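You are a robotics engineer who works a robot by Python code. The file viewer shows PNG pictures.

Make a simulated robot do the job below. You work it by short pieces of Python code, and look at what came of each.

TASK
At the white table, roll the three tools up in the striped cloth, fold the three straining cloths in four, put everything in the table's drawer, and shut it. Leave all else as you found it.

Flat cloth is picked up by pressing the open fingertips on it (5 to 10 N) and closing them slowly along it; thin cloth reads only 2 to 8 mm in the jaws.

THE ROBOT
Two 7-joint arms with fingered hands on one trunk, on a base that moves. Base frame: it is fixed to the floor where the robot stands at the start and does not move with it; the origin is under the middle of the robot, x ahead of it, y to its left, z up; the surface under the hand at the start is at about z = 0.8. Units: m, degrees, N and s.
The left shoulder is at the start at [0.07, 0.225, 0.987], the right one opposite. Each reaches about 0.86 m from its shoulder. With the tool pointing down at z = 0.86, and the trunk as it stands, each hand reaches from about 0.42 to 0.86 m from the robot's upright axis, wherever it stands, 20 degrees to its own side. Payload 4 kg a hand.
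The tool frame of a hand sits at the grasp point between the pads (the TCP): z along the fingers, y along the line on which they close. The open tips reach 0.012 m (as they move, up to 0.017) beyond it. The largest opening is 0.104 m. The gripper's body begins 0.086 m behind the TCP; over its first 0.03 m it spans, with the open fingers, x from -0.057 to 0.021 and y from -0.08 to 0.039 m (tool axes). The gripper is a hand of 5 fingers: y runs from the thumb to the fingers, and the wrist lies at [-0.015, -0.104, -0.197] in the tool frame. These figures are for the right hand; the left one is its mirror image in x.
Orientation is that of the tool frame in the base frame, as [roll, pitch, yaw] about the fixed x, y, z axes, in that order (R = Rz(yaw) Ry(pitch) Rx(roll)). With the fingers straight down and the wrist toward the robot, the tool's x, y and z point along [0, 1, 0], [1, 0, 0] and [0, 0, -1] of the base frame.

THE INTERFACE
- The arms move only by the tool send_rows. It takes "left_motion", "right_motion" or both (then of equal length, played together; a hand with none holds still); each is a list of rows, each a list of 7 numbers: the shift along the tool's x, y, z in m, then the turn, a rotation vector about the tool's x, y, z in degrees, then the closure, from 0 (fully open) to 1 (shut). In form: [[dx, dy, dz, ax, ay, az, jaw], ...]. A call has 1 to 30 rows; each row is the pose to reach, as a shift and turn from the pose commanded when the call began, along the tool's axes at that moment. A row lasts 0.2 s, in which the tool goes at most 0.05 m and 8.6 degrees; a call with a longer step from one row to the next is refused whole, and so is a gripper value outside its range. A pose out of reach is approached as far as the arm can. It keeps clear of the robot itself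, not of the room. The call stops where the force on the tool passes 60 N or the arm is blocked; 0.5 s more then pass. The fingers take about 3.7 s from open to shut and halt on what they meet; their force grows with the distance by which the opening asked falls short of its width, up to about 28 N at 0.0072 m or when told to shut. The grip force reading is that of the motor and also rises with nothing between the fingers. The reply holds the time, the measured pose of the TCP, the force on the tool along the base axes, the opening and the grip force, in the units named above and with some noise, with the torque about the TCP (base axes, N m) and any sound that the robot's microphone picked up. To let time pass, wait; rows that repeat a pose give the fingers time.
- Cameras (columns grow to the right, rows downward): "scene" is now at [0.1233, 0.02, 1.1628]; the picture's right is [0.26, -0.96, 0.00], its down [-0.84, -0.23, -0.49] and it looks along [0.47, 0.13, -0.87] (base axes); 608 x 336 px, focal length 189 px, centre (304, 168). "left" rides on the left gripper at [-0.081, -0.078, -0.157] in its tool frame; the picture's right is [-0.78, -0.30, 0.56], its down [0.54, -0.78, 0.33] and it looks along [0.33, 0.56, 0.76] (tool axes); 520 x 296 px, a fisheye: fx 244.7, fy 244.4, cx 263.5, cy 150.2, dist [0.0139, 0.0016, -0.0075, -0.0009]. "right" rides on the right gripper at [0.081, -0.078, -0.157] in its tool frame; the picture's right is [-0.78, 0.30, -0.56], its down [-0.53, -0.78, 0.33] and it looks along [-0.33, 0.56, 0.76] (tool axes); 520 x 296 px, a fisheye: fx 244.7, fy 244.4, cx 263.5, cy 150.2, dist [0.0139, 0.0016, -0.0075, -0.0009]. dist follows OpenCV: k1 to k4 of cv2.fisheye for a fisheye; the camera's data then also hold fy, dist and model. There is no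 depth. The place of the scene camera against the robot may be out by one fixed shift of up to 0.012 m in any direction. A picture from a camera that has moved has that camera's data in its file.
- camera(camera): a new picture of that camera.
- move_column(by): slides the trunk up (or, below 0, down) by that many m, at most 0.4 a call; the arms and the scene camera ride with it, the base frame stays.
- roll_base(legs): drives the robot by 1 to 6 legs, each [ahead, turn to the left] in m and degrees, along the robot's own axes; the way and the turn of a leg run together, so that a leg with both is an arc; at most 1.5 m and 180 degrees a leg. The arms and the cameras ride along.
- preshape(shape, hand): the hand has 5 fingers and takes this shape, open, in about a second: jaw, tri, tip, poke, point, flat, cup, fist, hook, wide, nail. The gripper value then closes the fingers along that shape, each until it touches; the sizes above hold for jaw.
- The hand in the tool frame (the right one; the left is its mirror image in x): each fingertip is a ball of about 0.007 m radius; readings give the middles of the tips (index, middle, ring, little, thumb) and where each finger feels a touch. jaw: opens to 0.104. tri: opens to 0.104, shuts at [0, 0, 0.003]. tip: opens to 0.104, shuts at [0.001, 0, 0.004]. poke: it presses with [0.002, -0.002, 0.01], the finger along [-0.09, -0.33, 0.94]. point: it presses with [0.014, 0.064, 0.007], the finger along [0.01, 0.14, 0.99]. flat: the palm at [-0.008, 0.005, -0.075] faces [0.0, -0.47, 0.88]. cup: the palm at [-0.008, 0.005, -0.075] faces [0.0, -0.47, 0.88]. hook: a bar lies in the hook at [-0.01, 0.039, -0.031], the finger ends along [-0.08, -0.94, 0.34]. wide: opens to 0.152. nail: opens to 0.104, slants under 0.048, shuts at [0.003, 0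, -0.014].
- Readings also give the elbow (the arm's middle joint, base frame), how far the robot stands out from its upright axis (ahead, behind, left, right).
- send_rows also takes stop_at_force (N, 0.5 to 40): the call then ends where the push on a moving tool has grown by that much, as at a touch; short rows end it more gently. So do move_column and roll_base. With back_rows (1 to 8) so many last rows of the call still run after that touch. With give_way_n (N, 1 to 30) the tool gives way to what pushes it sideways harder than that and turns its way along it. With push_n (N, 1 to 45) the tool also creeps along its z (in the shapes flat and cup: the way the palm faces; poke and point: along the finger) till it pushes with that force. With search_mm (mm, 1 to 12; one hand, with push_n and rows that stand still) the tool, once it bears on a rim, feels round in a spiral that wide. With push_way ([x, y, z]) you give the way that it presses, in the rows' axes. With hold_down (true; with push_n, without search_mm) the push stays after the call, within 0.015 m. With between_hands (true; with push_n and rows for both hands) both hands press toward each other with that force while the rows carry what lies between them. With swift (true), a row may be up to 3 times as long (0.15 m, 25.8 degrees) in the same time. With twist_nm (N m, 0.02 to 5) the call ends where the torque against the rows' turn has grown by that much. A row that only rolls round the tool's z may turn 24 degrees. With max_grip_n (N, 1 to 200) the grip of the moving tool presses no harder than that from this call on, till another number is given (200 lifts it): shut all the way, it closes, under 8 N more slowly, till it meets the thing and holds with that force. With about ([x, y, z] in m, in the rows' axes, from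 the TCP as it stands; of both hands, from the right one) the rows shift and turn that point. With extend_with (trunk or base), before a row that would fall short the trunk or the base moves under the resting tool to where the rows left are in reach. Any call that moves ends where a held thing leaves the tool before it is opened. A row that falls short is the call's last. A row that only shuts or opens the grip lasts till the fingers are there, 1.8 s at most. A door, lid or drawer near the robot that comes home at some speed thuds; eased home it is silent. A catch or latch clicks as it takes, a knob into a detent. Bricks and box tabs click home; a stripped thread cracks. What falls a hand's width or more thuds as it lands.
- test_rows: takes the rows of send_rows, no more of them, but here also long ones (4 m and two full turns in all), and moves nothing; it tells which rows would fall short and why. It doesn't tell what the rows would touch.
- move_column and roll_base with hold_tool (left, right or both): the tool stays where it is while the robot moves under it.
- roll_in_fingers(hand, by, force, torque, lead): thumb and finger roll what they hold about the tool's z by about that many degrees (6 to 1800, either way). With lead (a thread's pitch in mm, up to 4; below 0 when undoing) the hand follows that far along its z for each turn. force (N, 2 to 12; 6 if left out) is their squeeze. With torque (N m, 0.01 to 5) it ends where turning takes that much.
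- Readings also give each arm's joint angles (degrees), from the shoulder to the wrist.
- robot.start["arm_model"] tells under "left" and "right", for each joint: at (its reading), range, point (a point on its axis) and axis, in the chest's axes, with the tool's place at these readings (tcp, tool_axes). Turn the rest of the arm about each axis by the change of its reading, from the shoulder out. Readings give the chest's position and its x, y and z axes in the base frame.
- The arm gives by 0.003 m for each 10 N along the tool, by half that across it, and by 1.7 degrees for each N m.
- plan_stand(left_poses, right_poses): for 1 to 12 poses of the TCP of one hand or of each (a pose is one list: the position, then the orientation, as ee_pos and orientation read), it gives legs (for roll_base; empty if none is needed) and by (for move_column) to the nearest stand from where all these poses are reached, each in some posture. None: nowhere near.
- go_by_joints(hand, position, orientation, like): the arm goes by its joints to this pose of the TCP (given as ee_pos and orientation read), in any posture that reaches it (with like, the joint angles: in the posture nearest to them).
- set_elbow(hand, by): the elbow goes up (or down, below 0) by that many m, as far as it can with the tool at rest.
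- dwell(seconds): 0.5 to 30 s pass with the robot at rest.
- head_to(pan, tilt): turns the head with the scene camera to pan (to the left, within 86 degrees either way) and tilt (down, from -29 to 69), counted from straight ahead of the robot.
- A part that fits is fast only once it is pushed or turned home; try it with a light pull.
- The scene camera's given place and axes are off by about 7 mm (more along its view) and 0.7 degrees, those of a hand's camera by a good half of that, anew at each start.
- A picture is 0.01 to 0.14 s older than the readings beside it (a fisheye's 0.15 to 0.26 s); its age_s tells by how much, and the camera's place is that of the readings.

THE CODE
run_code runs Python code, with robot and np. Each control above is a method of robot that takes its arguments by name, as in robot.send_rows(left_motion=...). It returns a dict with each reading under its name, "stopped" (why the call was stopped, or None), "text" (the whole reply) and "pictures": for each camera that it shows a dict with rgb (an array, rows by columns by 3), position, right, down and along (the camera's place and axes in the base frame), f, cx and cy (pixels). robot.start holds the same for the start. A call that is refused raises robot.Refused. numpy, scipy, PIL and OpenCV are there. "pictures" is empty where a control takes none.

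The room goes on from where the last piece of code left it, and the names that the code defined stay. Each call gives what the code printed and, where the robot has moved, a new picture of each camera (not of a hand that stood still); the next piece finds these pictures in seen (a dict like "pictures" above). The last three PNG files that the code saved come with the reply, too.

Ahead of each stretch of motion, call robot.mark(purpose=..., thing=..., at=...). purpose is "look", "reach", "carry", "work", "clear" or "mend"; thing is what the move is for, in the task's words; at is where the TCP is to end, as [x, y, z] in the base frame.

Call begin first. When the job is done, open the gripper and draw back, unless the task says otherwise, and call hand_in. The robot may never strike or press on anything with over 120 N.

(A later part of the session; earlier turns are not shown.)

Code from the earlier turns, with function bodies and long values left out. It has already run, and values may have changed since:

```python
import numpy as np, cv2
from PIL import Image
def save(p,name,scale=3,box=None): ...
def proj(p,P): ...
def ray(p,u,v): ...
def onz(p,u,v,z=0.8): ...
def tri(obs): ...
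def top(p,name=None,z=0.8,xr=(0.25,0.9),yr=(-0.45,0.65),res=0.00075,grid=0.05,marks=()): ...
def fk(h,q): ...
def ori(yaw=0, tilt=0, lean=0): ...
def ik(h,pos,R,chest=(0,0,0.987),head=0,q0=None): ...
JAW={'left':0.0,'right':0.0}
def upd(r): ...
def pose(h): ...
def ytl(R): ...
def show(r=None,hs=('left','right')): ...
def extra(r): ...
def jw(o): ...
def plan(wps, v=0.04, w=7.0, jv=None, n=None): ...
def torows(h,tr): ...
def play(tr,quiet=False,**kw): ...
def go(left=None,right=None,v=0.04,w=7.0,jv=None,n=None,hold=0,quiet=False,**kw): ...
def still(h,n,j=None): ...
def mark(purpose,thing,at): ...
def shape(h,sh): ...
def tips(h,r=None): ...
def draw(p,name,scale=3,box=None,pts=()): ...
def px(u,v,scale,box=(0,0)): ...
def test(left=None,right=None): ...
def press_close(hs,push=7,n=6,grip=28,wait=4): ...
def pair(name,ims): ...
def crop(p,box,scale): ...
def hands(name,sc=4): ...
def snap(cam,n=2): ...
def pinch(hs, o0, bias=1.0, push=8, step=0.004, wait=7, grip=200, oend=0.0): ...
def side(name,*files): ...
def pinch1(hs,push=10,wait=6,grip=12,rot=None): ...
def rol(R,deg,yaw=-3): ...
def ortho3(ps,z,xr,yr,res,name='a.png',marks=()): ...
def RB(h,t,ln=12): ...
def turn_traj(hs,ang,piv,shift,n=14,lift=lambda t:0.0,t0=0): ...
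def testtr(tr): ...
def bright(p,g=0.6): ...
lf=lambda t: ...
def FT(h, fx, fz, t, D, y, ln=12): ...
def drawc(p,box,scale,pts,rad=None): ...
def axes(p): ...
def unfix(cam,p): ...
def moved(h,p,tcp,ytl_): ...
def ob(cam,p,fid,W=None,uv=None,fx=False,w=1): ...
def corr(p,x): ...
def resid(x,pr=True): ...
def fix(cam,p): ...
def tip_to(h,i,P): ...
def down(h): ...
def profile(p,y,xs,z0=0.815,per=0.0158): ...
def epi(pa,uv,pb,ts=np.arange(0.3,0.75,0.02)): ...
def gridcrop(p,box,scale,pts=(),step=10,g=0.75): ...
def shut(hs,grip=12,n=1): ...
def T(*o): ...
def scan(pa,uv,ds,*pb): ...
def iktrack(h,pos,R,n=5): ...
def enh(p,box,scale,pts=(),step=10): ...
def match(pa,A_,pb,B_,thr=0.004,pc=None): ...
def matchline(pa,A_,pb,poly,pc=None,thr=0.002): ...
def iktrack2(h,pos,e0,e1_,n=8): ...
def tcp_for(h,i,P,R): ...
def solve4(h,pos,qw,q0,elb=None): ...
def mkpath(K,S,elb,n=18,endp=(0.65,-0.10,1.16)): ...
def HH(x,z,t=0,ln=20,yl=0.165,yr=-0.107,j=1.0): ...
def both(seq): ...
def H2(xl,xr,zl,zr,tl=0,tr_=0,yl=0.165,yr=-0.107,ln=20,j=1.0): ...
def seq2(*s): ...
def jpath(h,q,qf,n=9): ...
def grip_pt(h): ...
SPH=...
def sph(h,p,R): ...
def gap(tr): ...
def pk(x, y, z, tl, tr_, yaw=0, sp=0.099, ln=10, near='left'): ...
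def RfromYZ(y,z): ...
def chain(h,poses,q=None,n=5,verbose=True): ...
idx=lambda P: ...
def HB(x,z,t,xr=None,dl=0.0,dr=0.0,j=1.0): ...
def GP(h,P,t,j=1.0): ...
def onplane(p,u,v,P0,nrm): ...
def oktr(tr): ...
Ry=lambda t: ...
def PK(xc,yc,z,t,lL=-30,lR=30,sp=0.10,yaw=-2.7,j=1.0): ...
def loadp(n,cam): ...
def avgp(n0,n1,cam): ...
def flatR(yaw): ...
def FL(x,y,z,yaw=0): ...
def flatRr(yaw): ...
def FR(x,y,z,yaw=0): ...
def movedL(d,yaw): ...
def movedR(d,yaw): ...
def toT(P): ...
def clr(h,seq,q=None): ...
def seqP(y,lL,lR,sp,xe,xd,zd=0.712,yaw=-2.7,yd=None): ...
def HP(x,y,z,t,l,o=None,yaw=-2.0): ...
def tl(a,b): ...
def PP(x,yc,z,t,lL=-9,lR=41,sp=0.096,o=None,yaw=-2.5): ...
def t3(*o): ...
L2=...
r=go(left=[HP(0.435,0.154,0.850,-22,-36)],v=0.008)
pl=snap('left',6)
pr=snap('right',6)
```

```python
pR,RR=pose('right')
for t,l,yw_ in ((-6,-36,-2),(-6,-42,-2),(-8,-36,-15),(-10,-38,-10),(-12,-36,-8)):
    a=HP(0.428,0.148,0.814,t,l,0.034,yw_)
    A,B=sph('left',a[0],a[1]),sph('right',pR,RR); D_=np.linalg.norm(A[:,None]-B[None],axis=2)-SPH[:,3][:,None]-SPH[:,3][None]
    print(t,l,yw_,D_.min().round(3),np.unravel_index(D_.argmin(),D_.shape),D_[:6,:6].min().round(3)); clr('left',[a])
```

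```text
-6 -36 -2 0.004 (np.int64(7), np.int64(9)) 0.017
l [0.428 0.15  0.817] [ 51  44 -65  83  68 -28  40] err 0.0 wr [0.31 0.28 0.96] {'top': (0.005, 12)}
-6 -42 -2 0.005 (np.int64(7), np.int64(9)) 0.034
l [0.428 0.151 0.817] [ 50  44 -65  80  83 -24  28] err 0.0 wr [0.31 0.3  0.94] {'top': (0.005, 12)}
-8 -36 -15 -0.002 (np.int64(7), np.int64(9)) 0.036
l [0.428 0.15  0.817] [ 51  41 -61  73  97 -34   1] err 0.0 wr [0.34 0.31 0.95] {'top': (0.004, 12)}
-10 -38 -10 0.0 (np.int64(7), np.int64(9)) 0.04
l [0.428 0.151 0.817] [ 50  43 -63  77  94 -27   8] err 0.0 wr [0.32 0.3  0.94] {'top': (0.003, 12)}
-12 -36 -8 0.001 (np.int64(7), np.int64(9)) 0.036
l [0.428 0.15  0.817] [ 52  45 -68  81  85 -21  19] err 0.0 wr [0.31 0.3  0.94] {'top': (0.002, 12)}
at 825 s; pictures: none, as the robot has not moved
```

```python
L2=[HP(0.429,0.149,0.845,-12,-36,0.036),HP(0.428,0.148,0.828,-6,-36,0.036),HP(0.428,0.148,0.8135,-6,-36,0.036)]
mark('mend','pink straining cloth',L2[-1][0])
tr=plan(dict(left=L2),0.007,3); tr['left']=[(p,R,jw(.036)) for p,R,j in tr['left']]
r=play(tr,stop_at_force=9); print(tips('left').round(4)[[0,4]])
r=shut(['left'],12,3); JAW['left']=1.0; print(tips('left').round(4)[[0,4]])
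pl=snap('left',3); pr=snap('right',3)
save(bright(pl,0.8),'l.png',5,(170,110,400,296)); Image.fromarray(gridcrop(pr,(60,110,340,296),4.5,g=0.8)).save('r.png')
```

```text
t 828.1 stopped None
  left [0.4276, 0.1501, 0.8164] ytl [ -2.1  -6.1 -36.1] F [1.4, -0.1, 3.1] open 0.0343 grip 0.0 q [50, 44, -65, 83, 68, -28, 40]
   > left joints allow a turn about the tool's z of: [0.0, -140.0]
[[0.453 0.147 0.815]
 [0.402 0.15  0.812]]
t 830.7 stopped None
  left [0.4278, 0.1503, 0.8168] ytl [ -2.1  -6.1 -36.1] F [1.6, -0.4, 3.5] open 0.0 grip 12.1 q [50, 44, -65, 83, 68, -28, 40]
   > left joints allow a turn about the tool's z of: [0.0, -140.0]
left [-0.002  0.003  0.005] [ 0.003 -0.011  0.005] 0.0147
[[0.431 0.146 0.814]
 [0.418 0.15  0.81 ]]
at 831 s; pictures: scene, left, l.png, r.png
```

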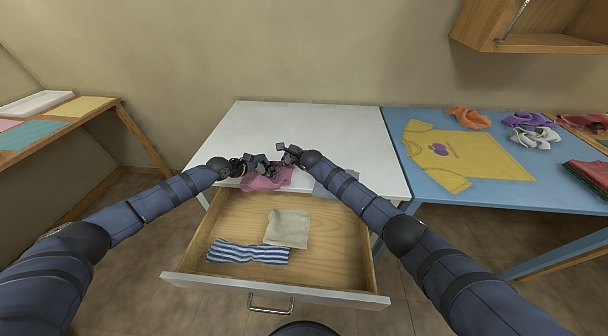

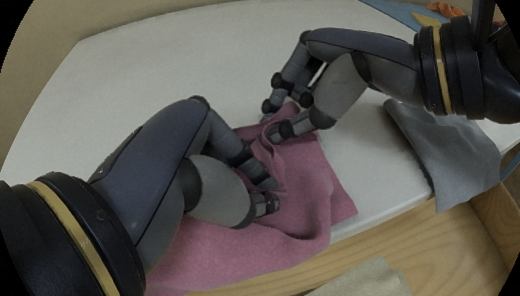

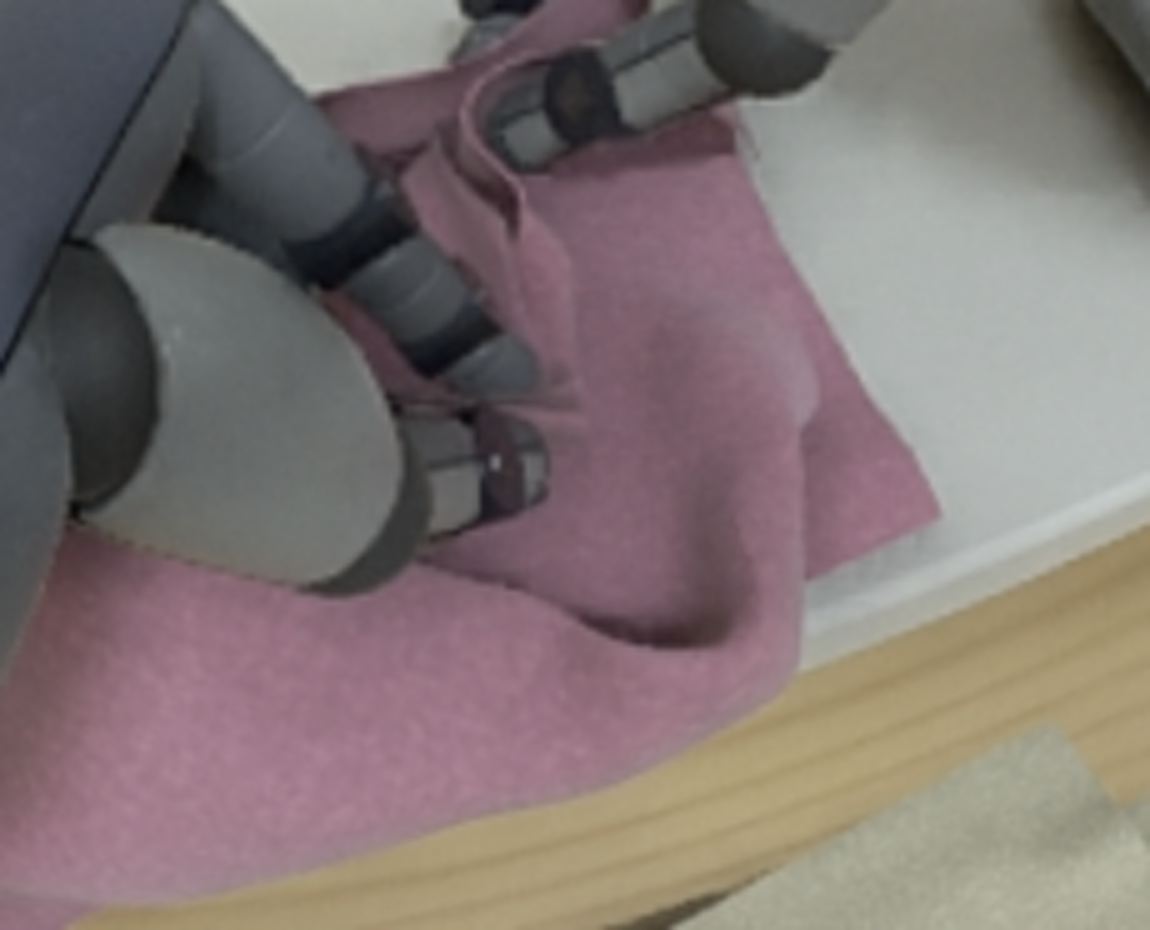

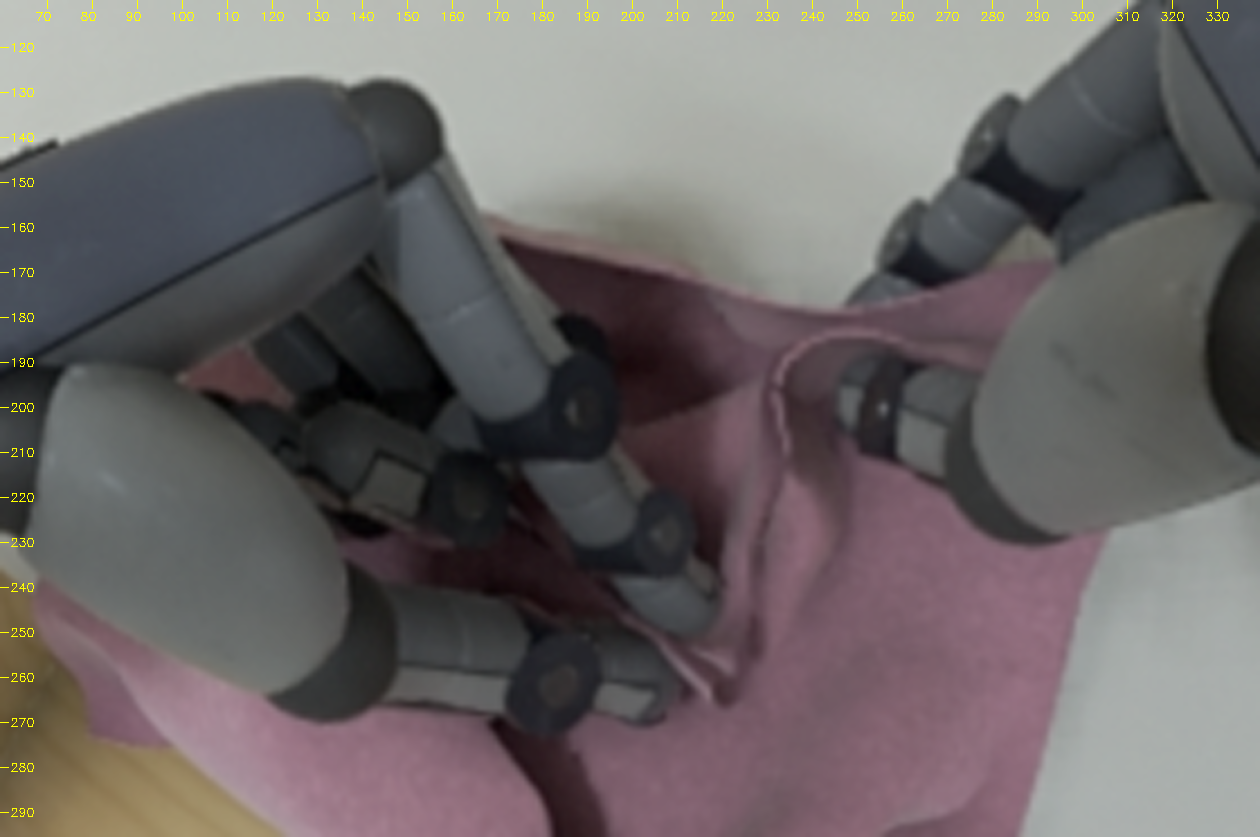

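```python
r=go(left=[HP(0.431,0.152,0.838,-6,-35),HP(0.447,0.175,0.858,-6,-30)],v=0.01)
pl=snap('left',3); pr=snap('right',3); ps=snap('scene',3)
save(bright(pl,0.8),'l.png',4,(170,80,480,296)); Image.fromarray(gridcrop(pr,(60,110,340,296),4.5,g=0.8)).save('r.png')
```

```text
t 832.8 stopped None
  left [0.4468, 0.1767, 0.8607] ytl [ -2.2  -5.9 -30.1] F [2.7, -0.3, 0.7] open 0.0 grip 12.1 q [58, 46, -65, 83, 68, -36, 40]
   > left joints allow a turn about the tool's z of: [10.0, -130.0]
at 833 s; pictures: scene, left, l.png, r.png
```

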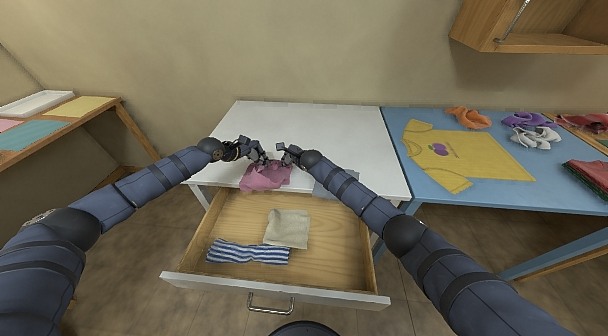

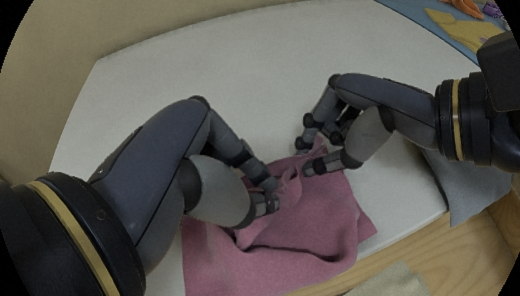

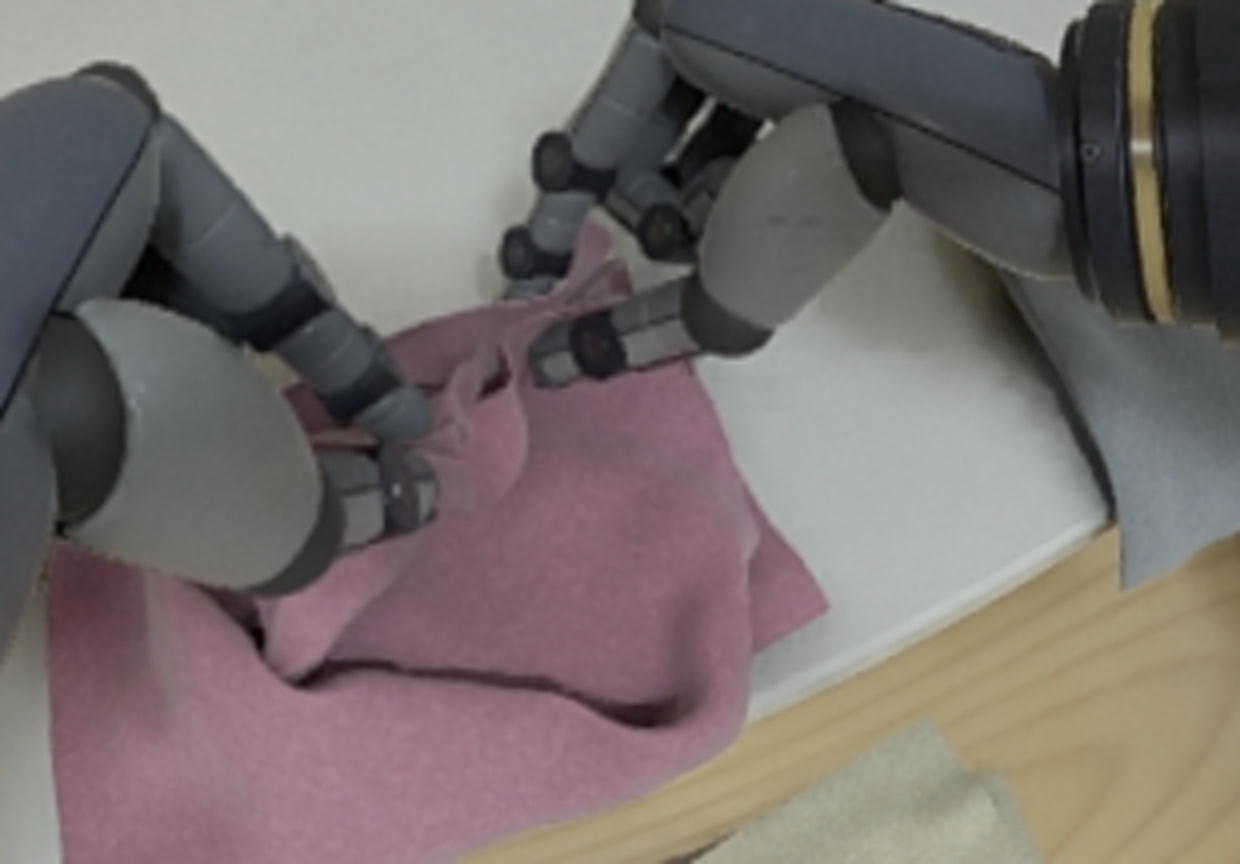

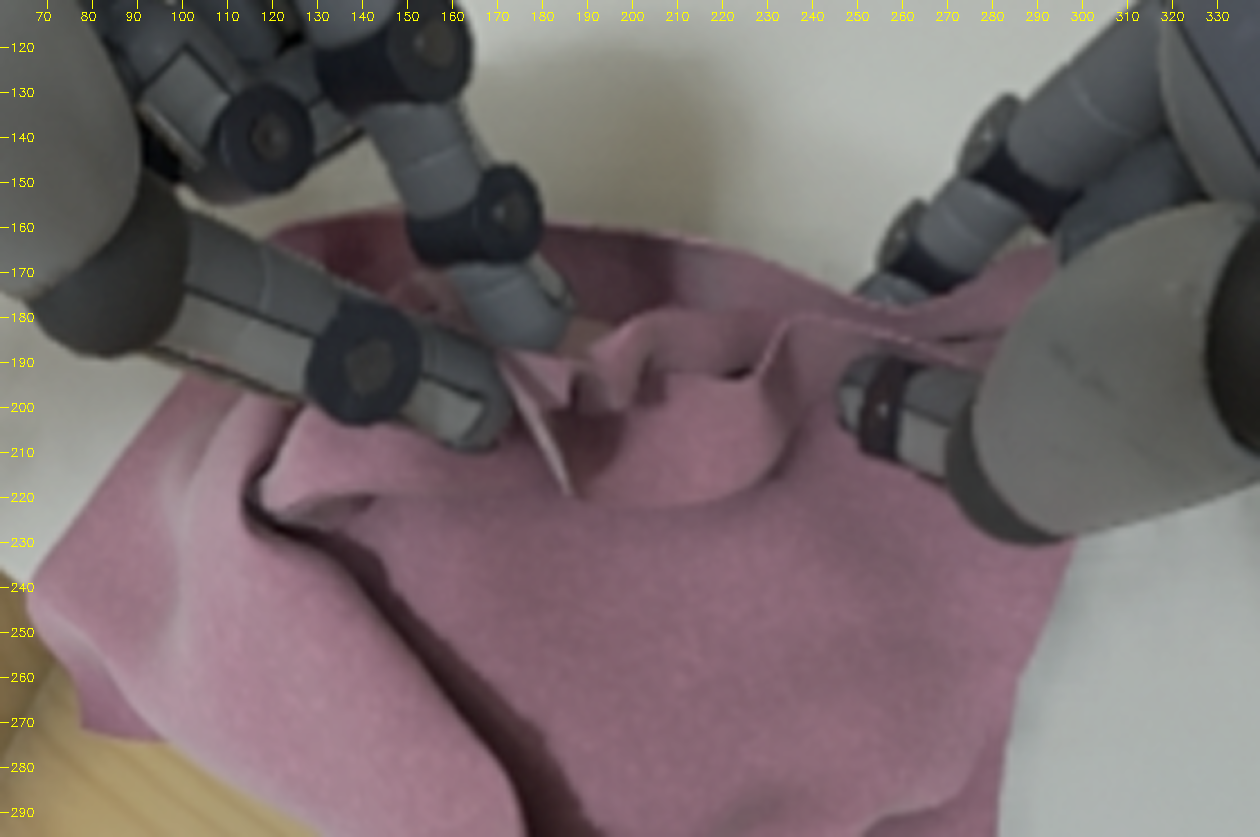

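```python
r=go(left=[HP(0.470,0.198,0.853,-4,-24),HP(0.487,0.213,0.834,-2,-18)],v=0.01)
pl=snap('left',3); pr=snap('right',3); ps=snap('scene',3)
save(bright(pl,0.8),'l.png',4,(170,80,500,296)); Image.fromarray(gridcrop(pr,(60,110,340,296),4.5,g=0.8)).save('r.png')
```

```text
t 834.6 stopped None
  left [0.4868, 0.2133, 0.8385] ytl [ -2.   -2.  -18.1] F [0.1, -5.5, 1.6] open 0.0 grip 12.0 q [64, 39, -68, 69, 66, -44, 33]
   > left joints allow a turn about the tool's z of: [60.0, -100.0]
at 835 s; pictures: scene, left, l.png, r.png
```

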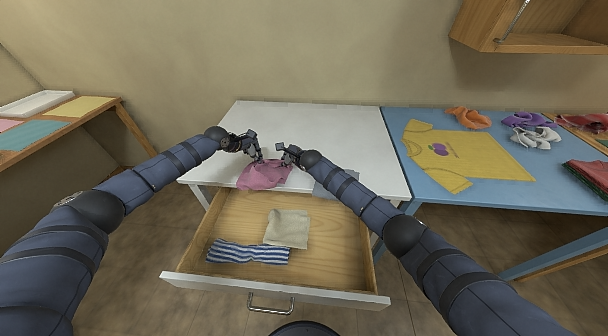

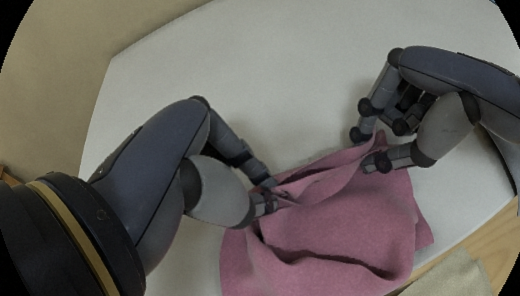

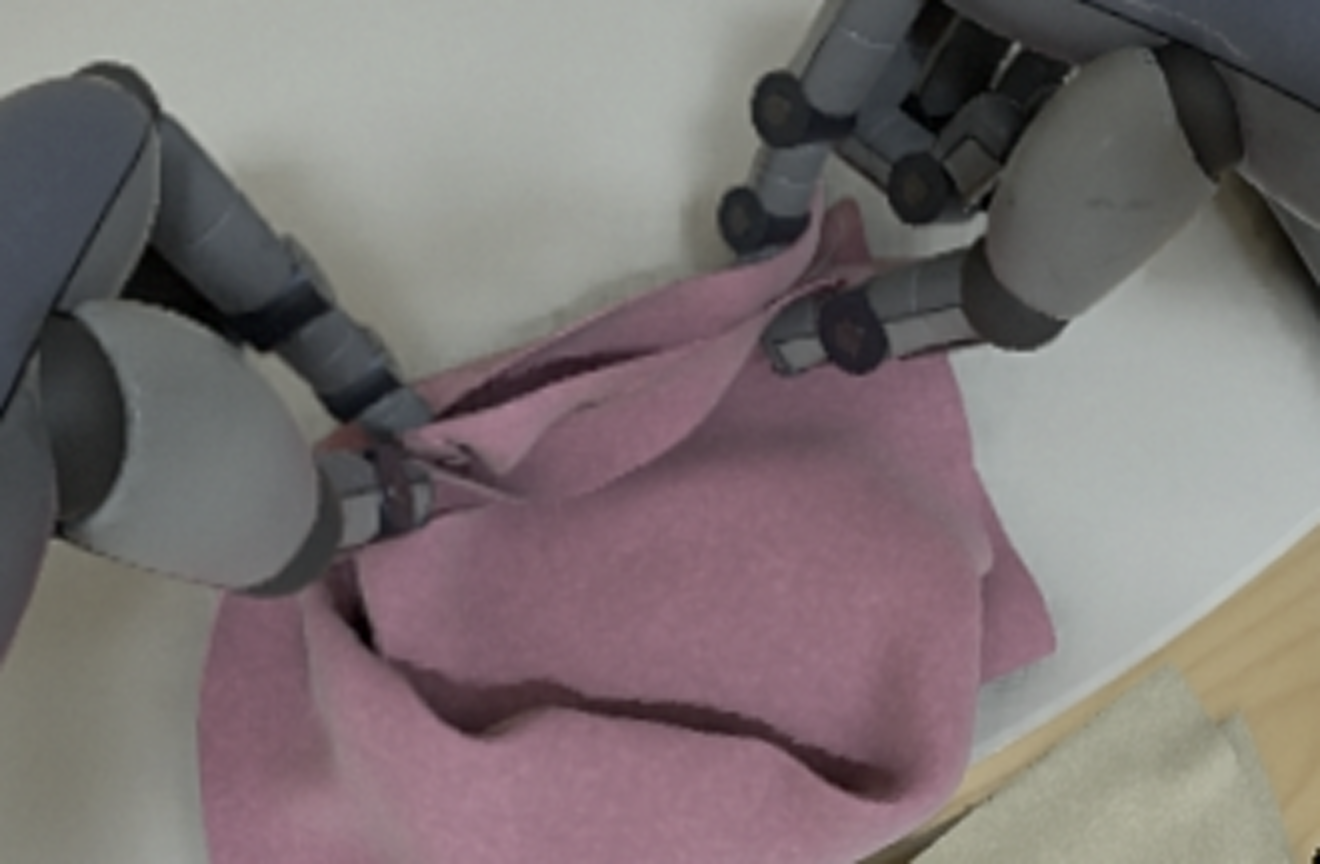

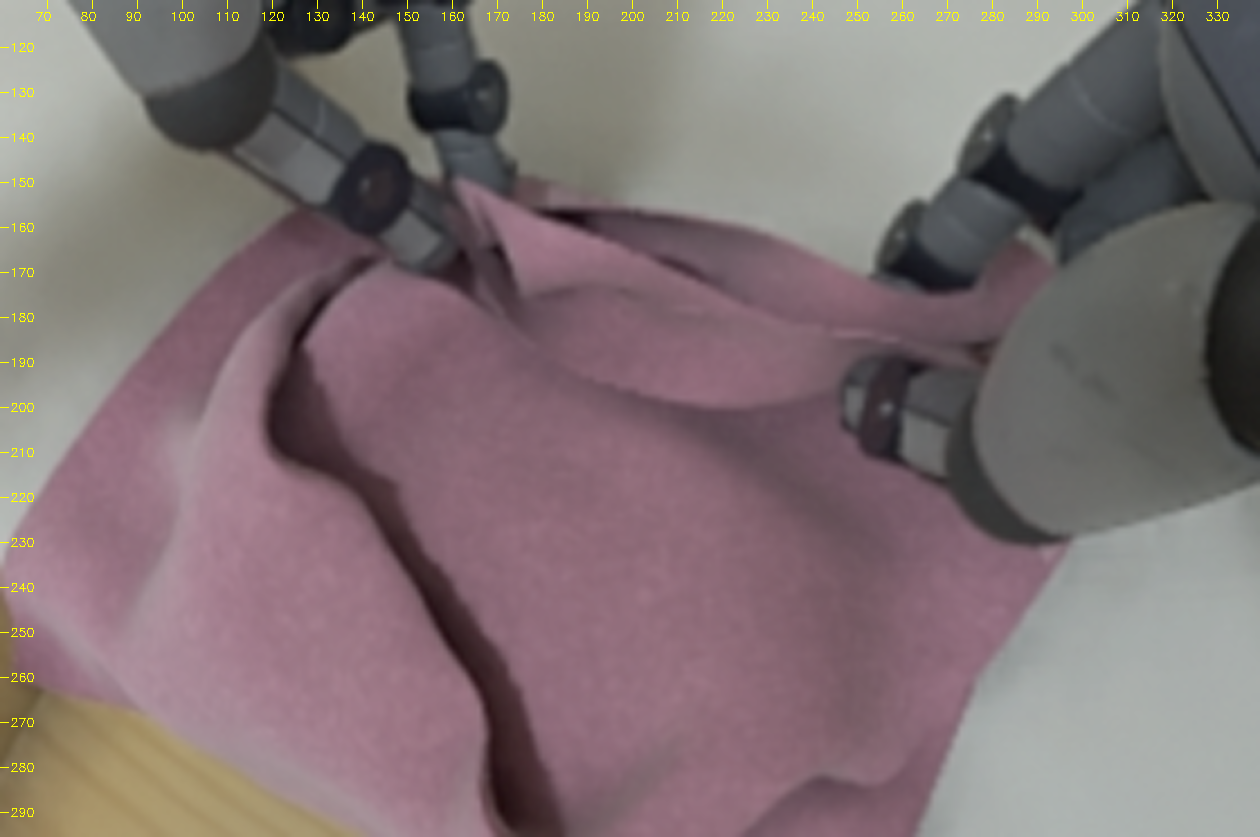

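```python
t0=plan(dict(left=[HP(0.488,0.212,0.824,-2,-18,0.014)]),0.004,2,n=4); t0['left']=[(p,R,jw(.014)) for p,R,j in t0['left']]
r=play(t0,quiet=True)
r=go(left=[HP(0.492,0.236,0.822,-2,-18,0.016),HP(0.494,0.246,0.85,-4,-18,0.02),HP(0.44,0.30,0.885,-18,-15,0.04)],v=0.016,w=5)
pl=snap('left',4); pr=snap('right',4); ps=snap('scene',4)
save(bright(pl,0.8),'l.png',2.6); save(bright(pr,0.8),'r.png',4,(0,80,340,296))
ortho3([ps,pl,pr],0.81,(0.31,0.55),(0.06,0.33),0.00052,'a.png')
```

```text
t 838.4 stopped None
  left [0.4379, 0.3001, 0.8895] ytl [ -1.8 -18.1 -14.7] F [3.7, 0.0, 1.0] open 0.0393 grip 0.0 q [55, 60, -64, 93, 52, -32, 42]
   > left joints allow a turn about the tool's z of: [10.0, -180.0]
at 838 s; pictures: scene, left, l.png, r.png, a.png
```

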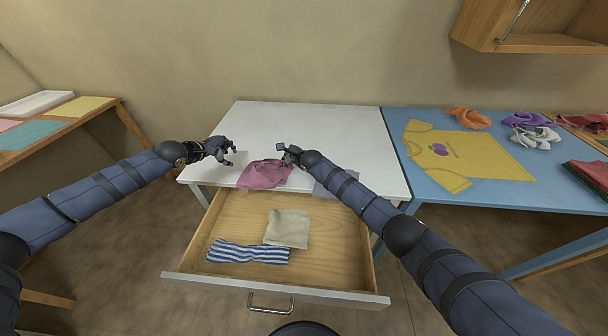

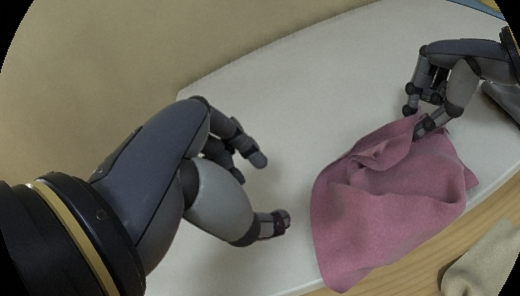

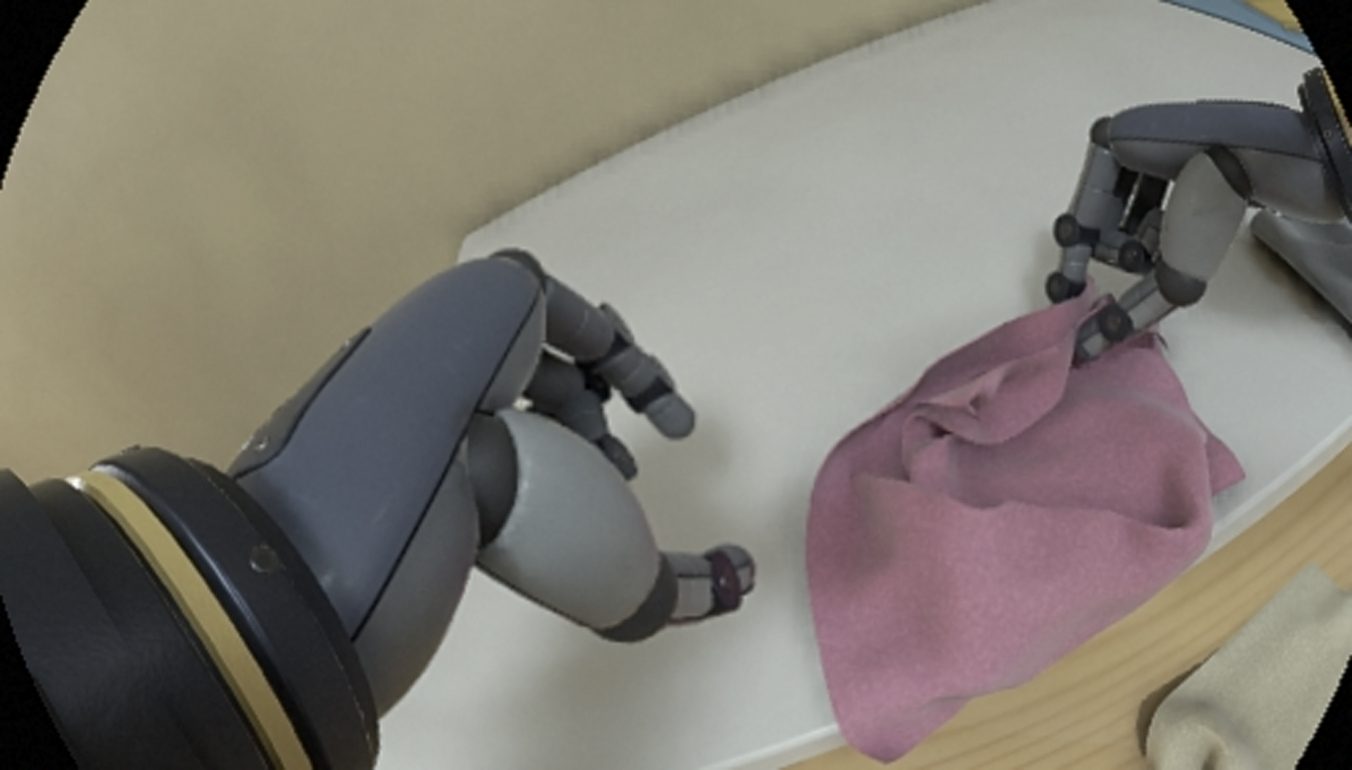

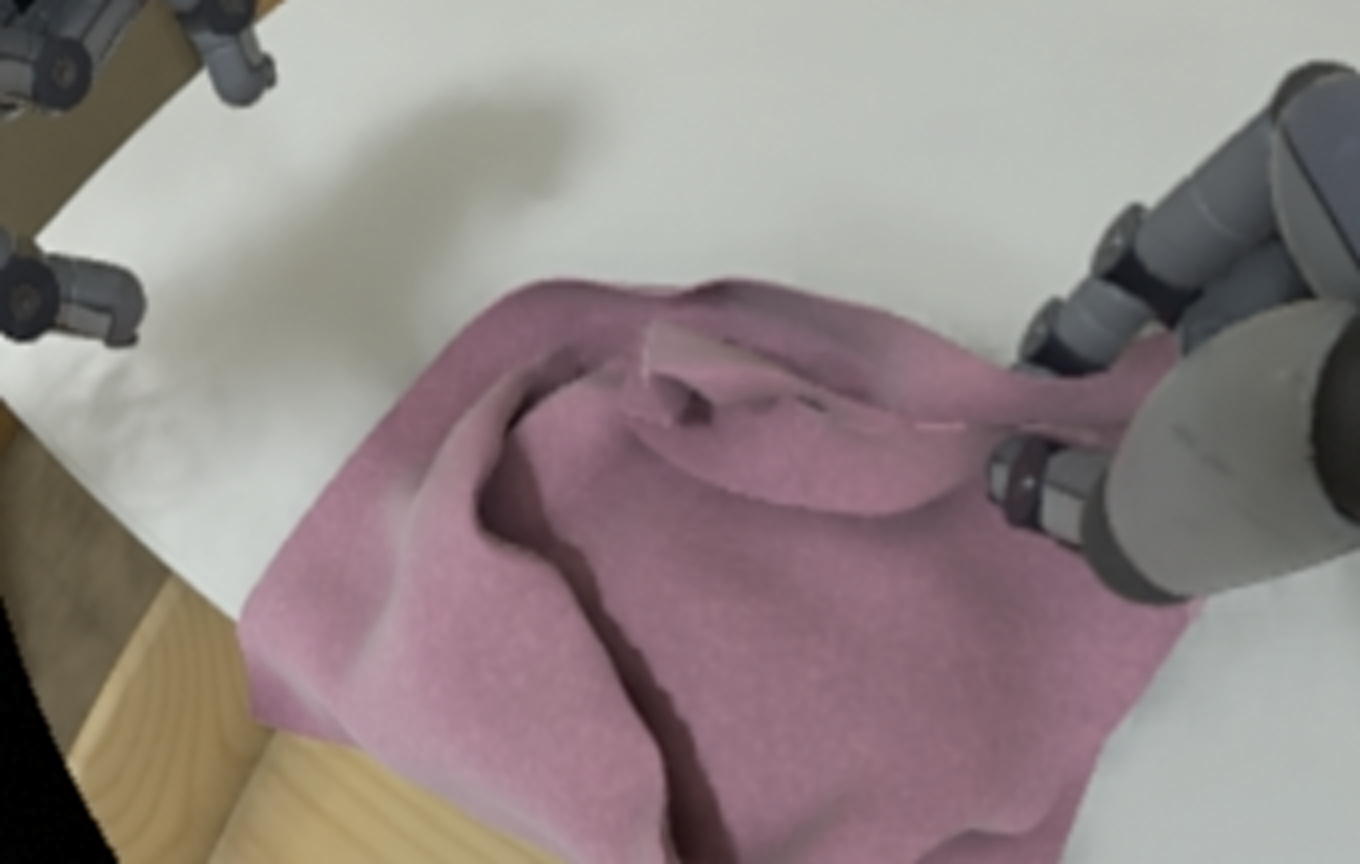

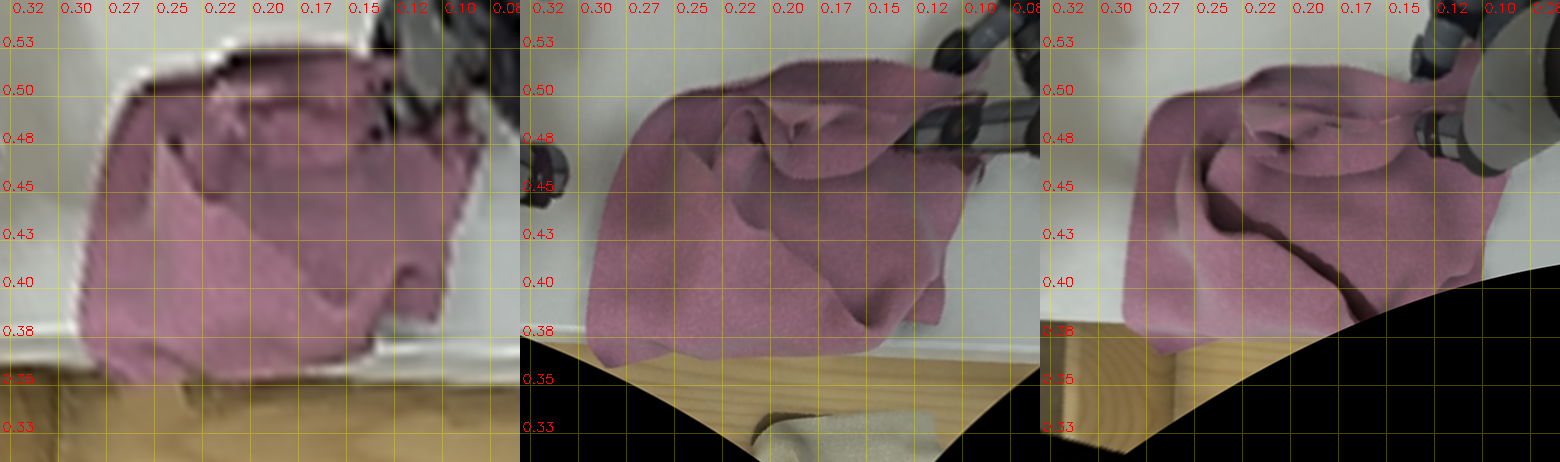

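```python
Image.fromarray(gridcrop(pl,(295,215,420,296),10,g=0.7)).save('l.png'); Image.fromarray(gridcrop(pr,(40,205,165,296),10,g=0.7)).save('r.png')
Image.fromarray(gridcrop(ps,(228,150,298,200),16,g=0.8)).save('s.png')
print(t3((pl,341.5,293),(pr,63,259.5)))
```

```text
(array([0.364, 0.286, 0.789]), array([0., 0.]))
at 838 s; pictures: l.png, r.png, s.png
```

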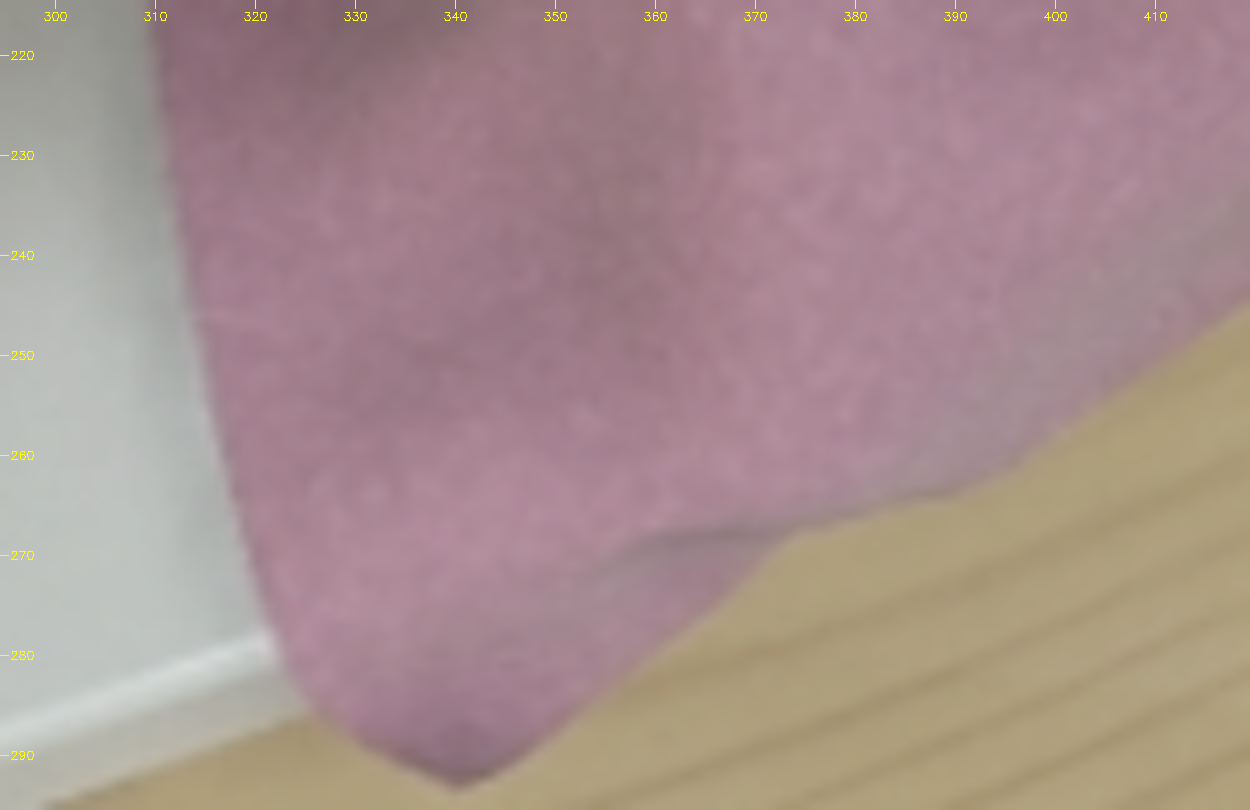

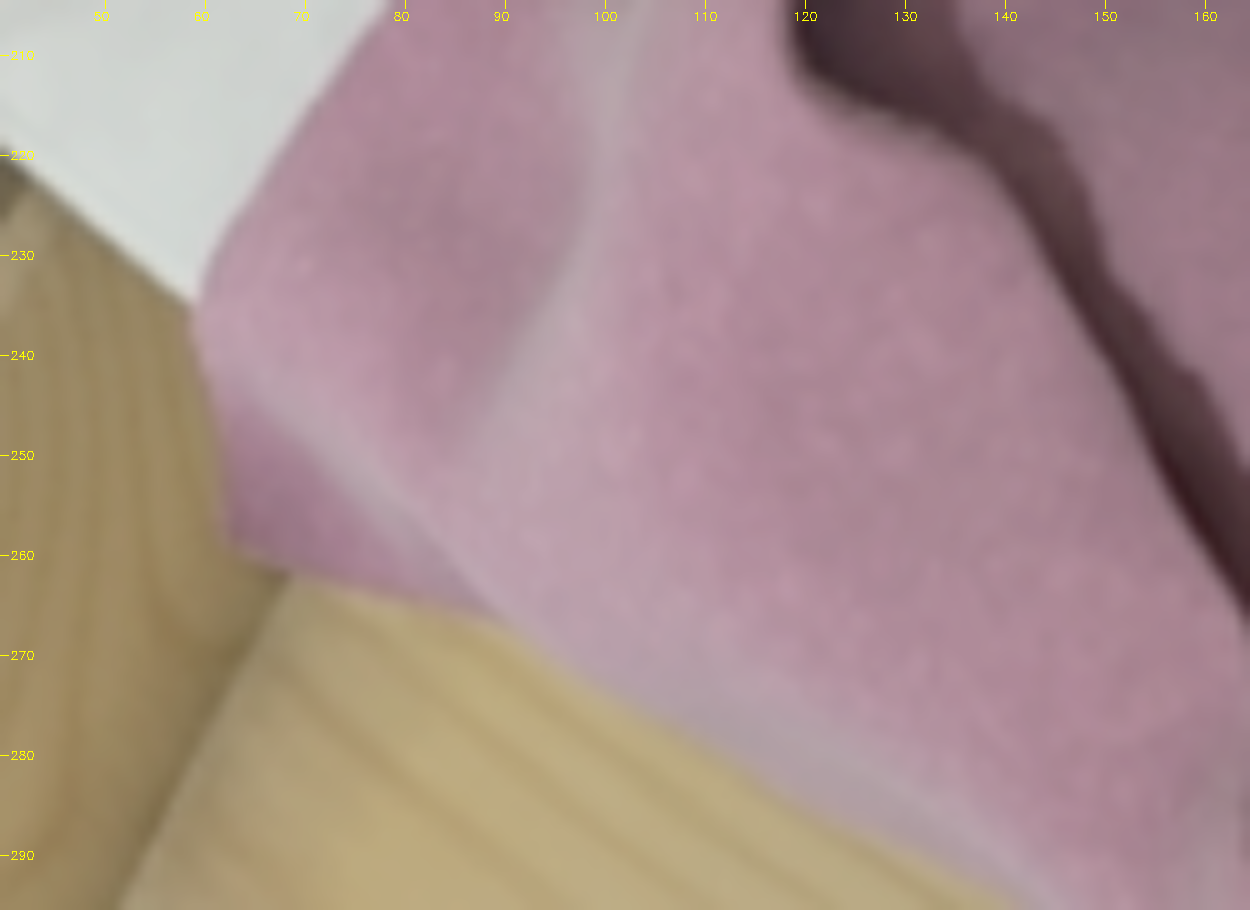

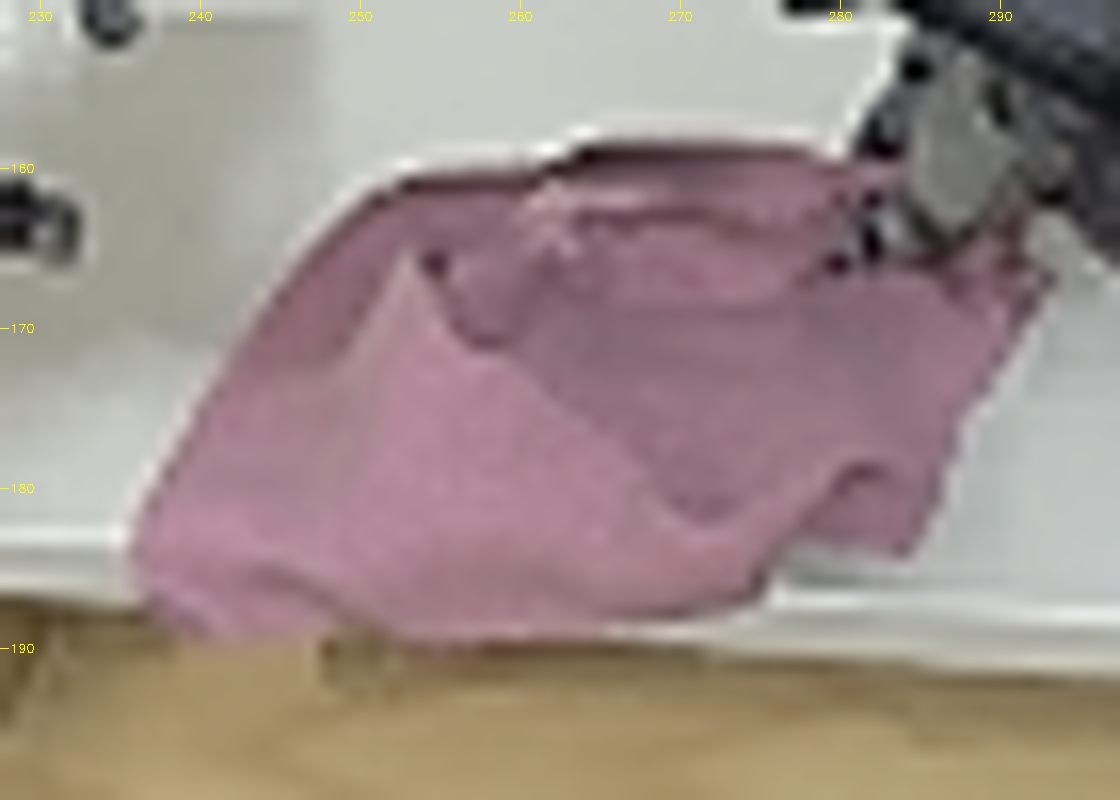

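```python
tC,lC=-46,-6
L=[HP(0.36,0.285,0.855,-36,-10,0.05),HP(0.345,0.279,0.805,tC,lC,0.054),HP(0.368,0.278,0.795,tC,lC,0.054),HP(0.394,0.278,0.793,tC,lC,0.052)]
clr('left',L)
tr=plan(dict(left=L),0.018,5)
if oktr(tr):
    mark('mend','pink straining cloth',L[-1][0]); r=play(tr); print(tips('left').round(4)[[0,4]])
    pl=snap('left',3); pr=snap('right',3)
    save(bright(pl,0.8),'l.png',5,(170,80,420,280)); save(bright(pr,0.8),'r.png',5,(0,120,220,296))
```

```text
l [0.358 0.286 0.858] [ 11  60 -32 112  -7 -27  75] err 0.0 wr [0.16 0.34 0.95] {}
l [0.342 0.28  0.808] [ -7  39 -15 107 -37 -16  77] err 0.0 wr [0.13 0.32 0.87] {'top': (0.025, 11)}
l [0.365 0.279 0.798] [ -2  37 -17 102 -37 -14  76] err 0.0 wr [0.15 0.32 0.86] {'top': (0.012, 11)}
l [0.391 0.279 0.796] [  3  36 -19  97 -36 -13  76] err 0.0 wr [0.18 0.32 0.86] {'top': (0.007, 12)}
t 841.3 stopped None
  left [0.3918, 0.2792, 0.7951] ytl [ -2.3 -46.   -5.8] F [0.8, -2.6, 2.0] open 0.0528 grip 0.0 q [6, 41, -26, 96, -47, -17, 92]
   > left joints allow a turn about the tool's z of: [290.0, -230.0]
[[0.418 0.278 0.816]
 [0.37  0.28  0.768]]
at 841 s; pictures: scene, left, l.png, r.png
```

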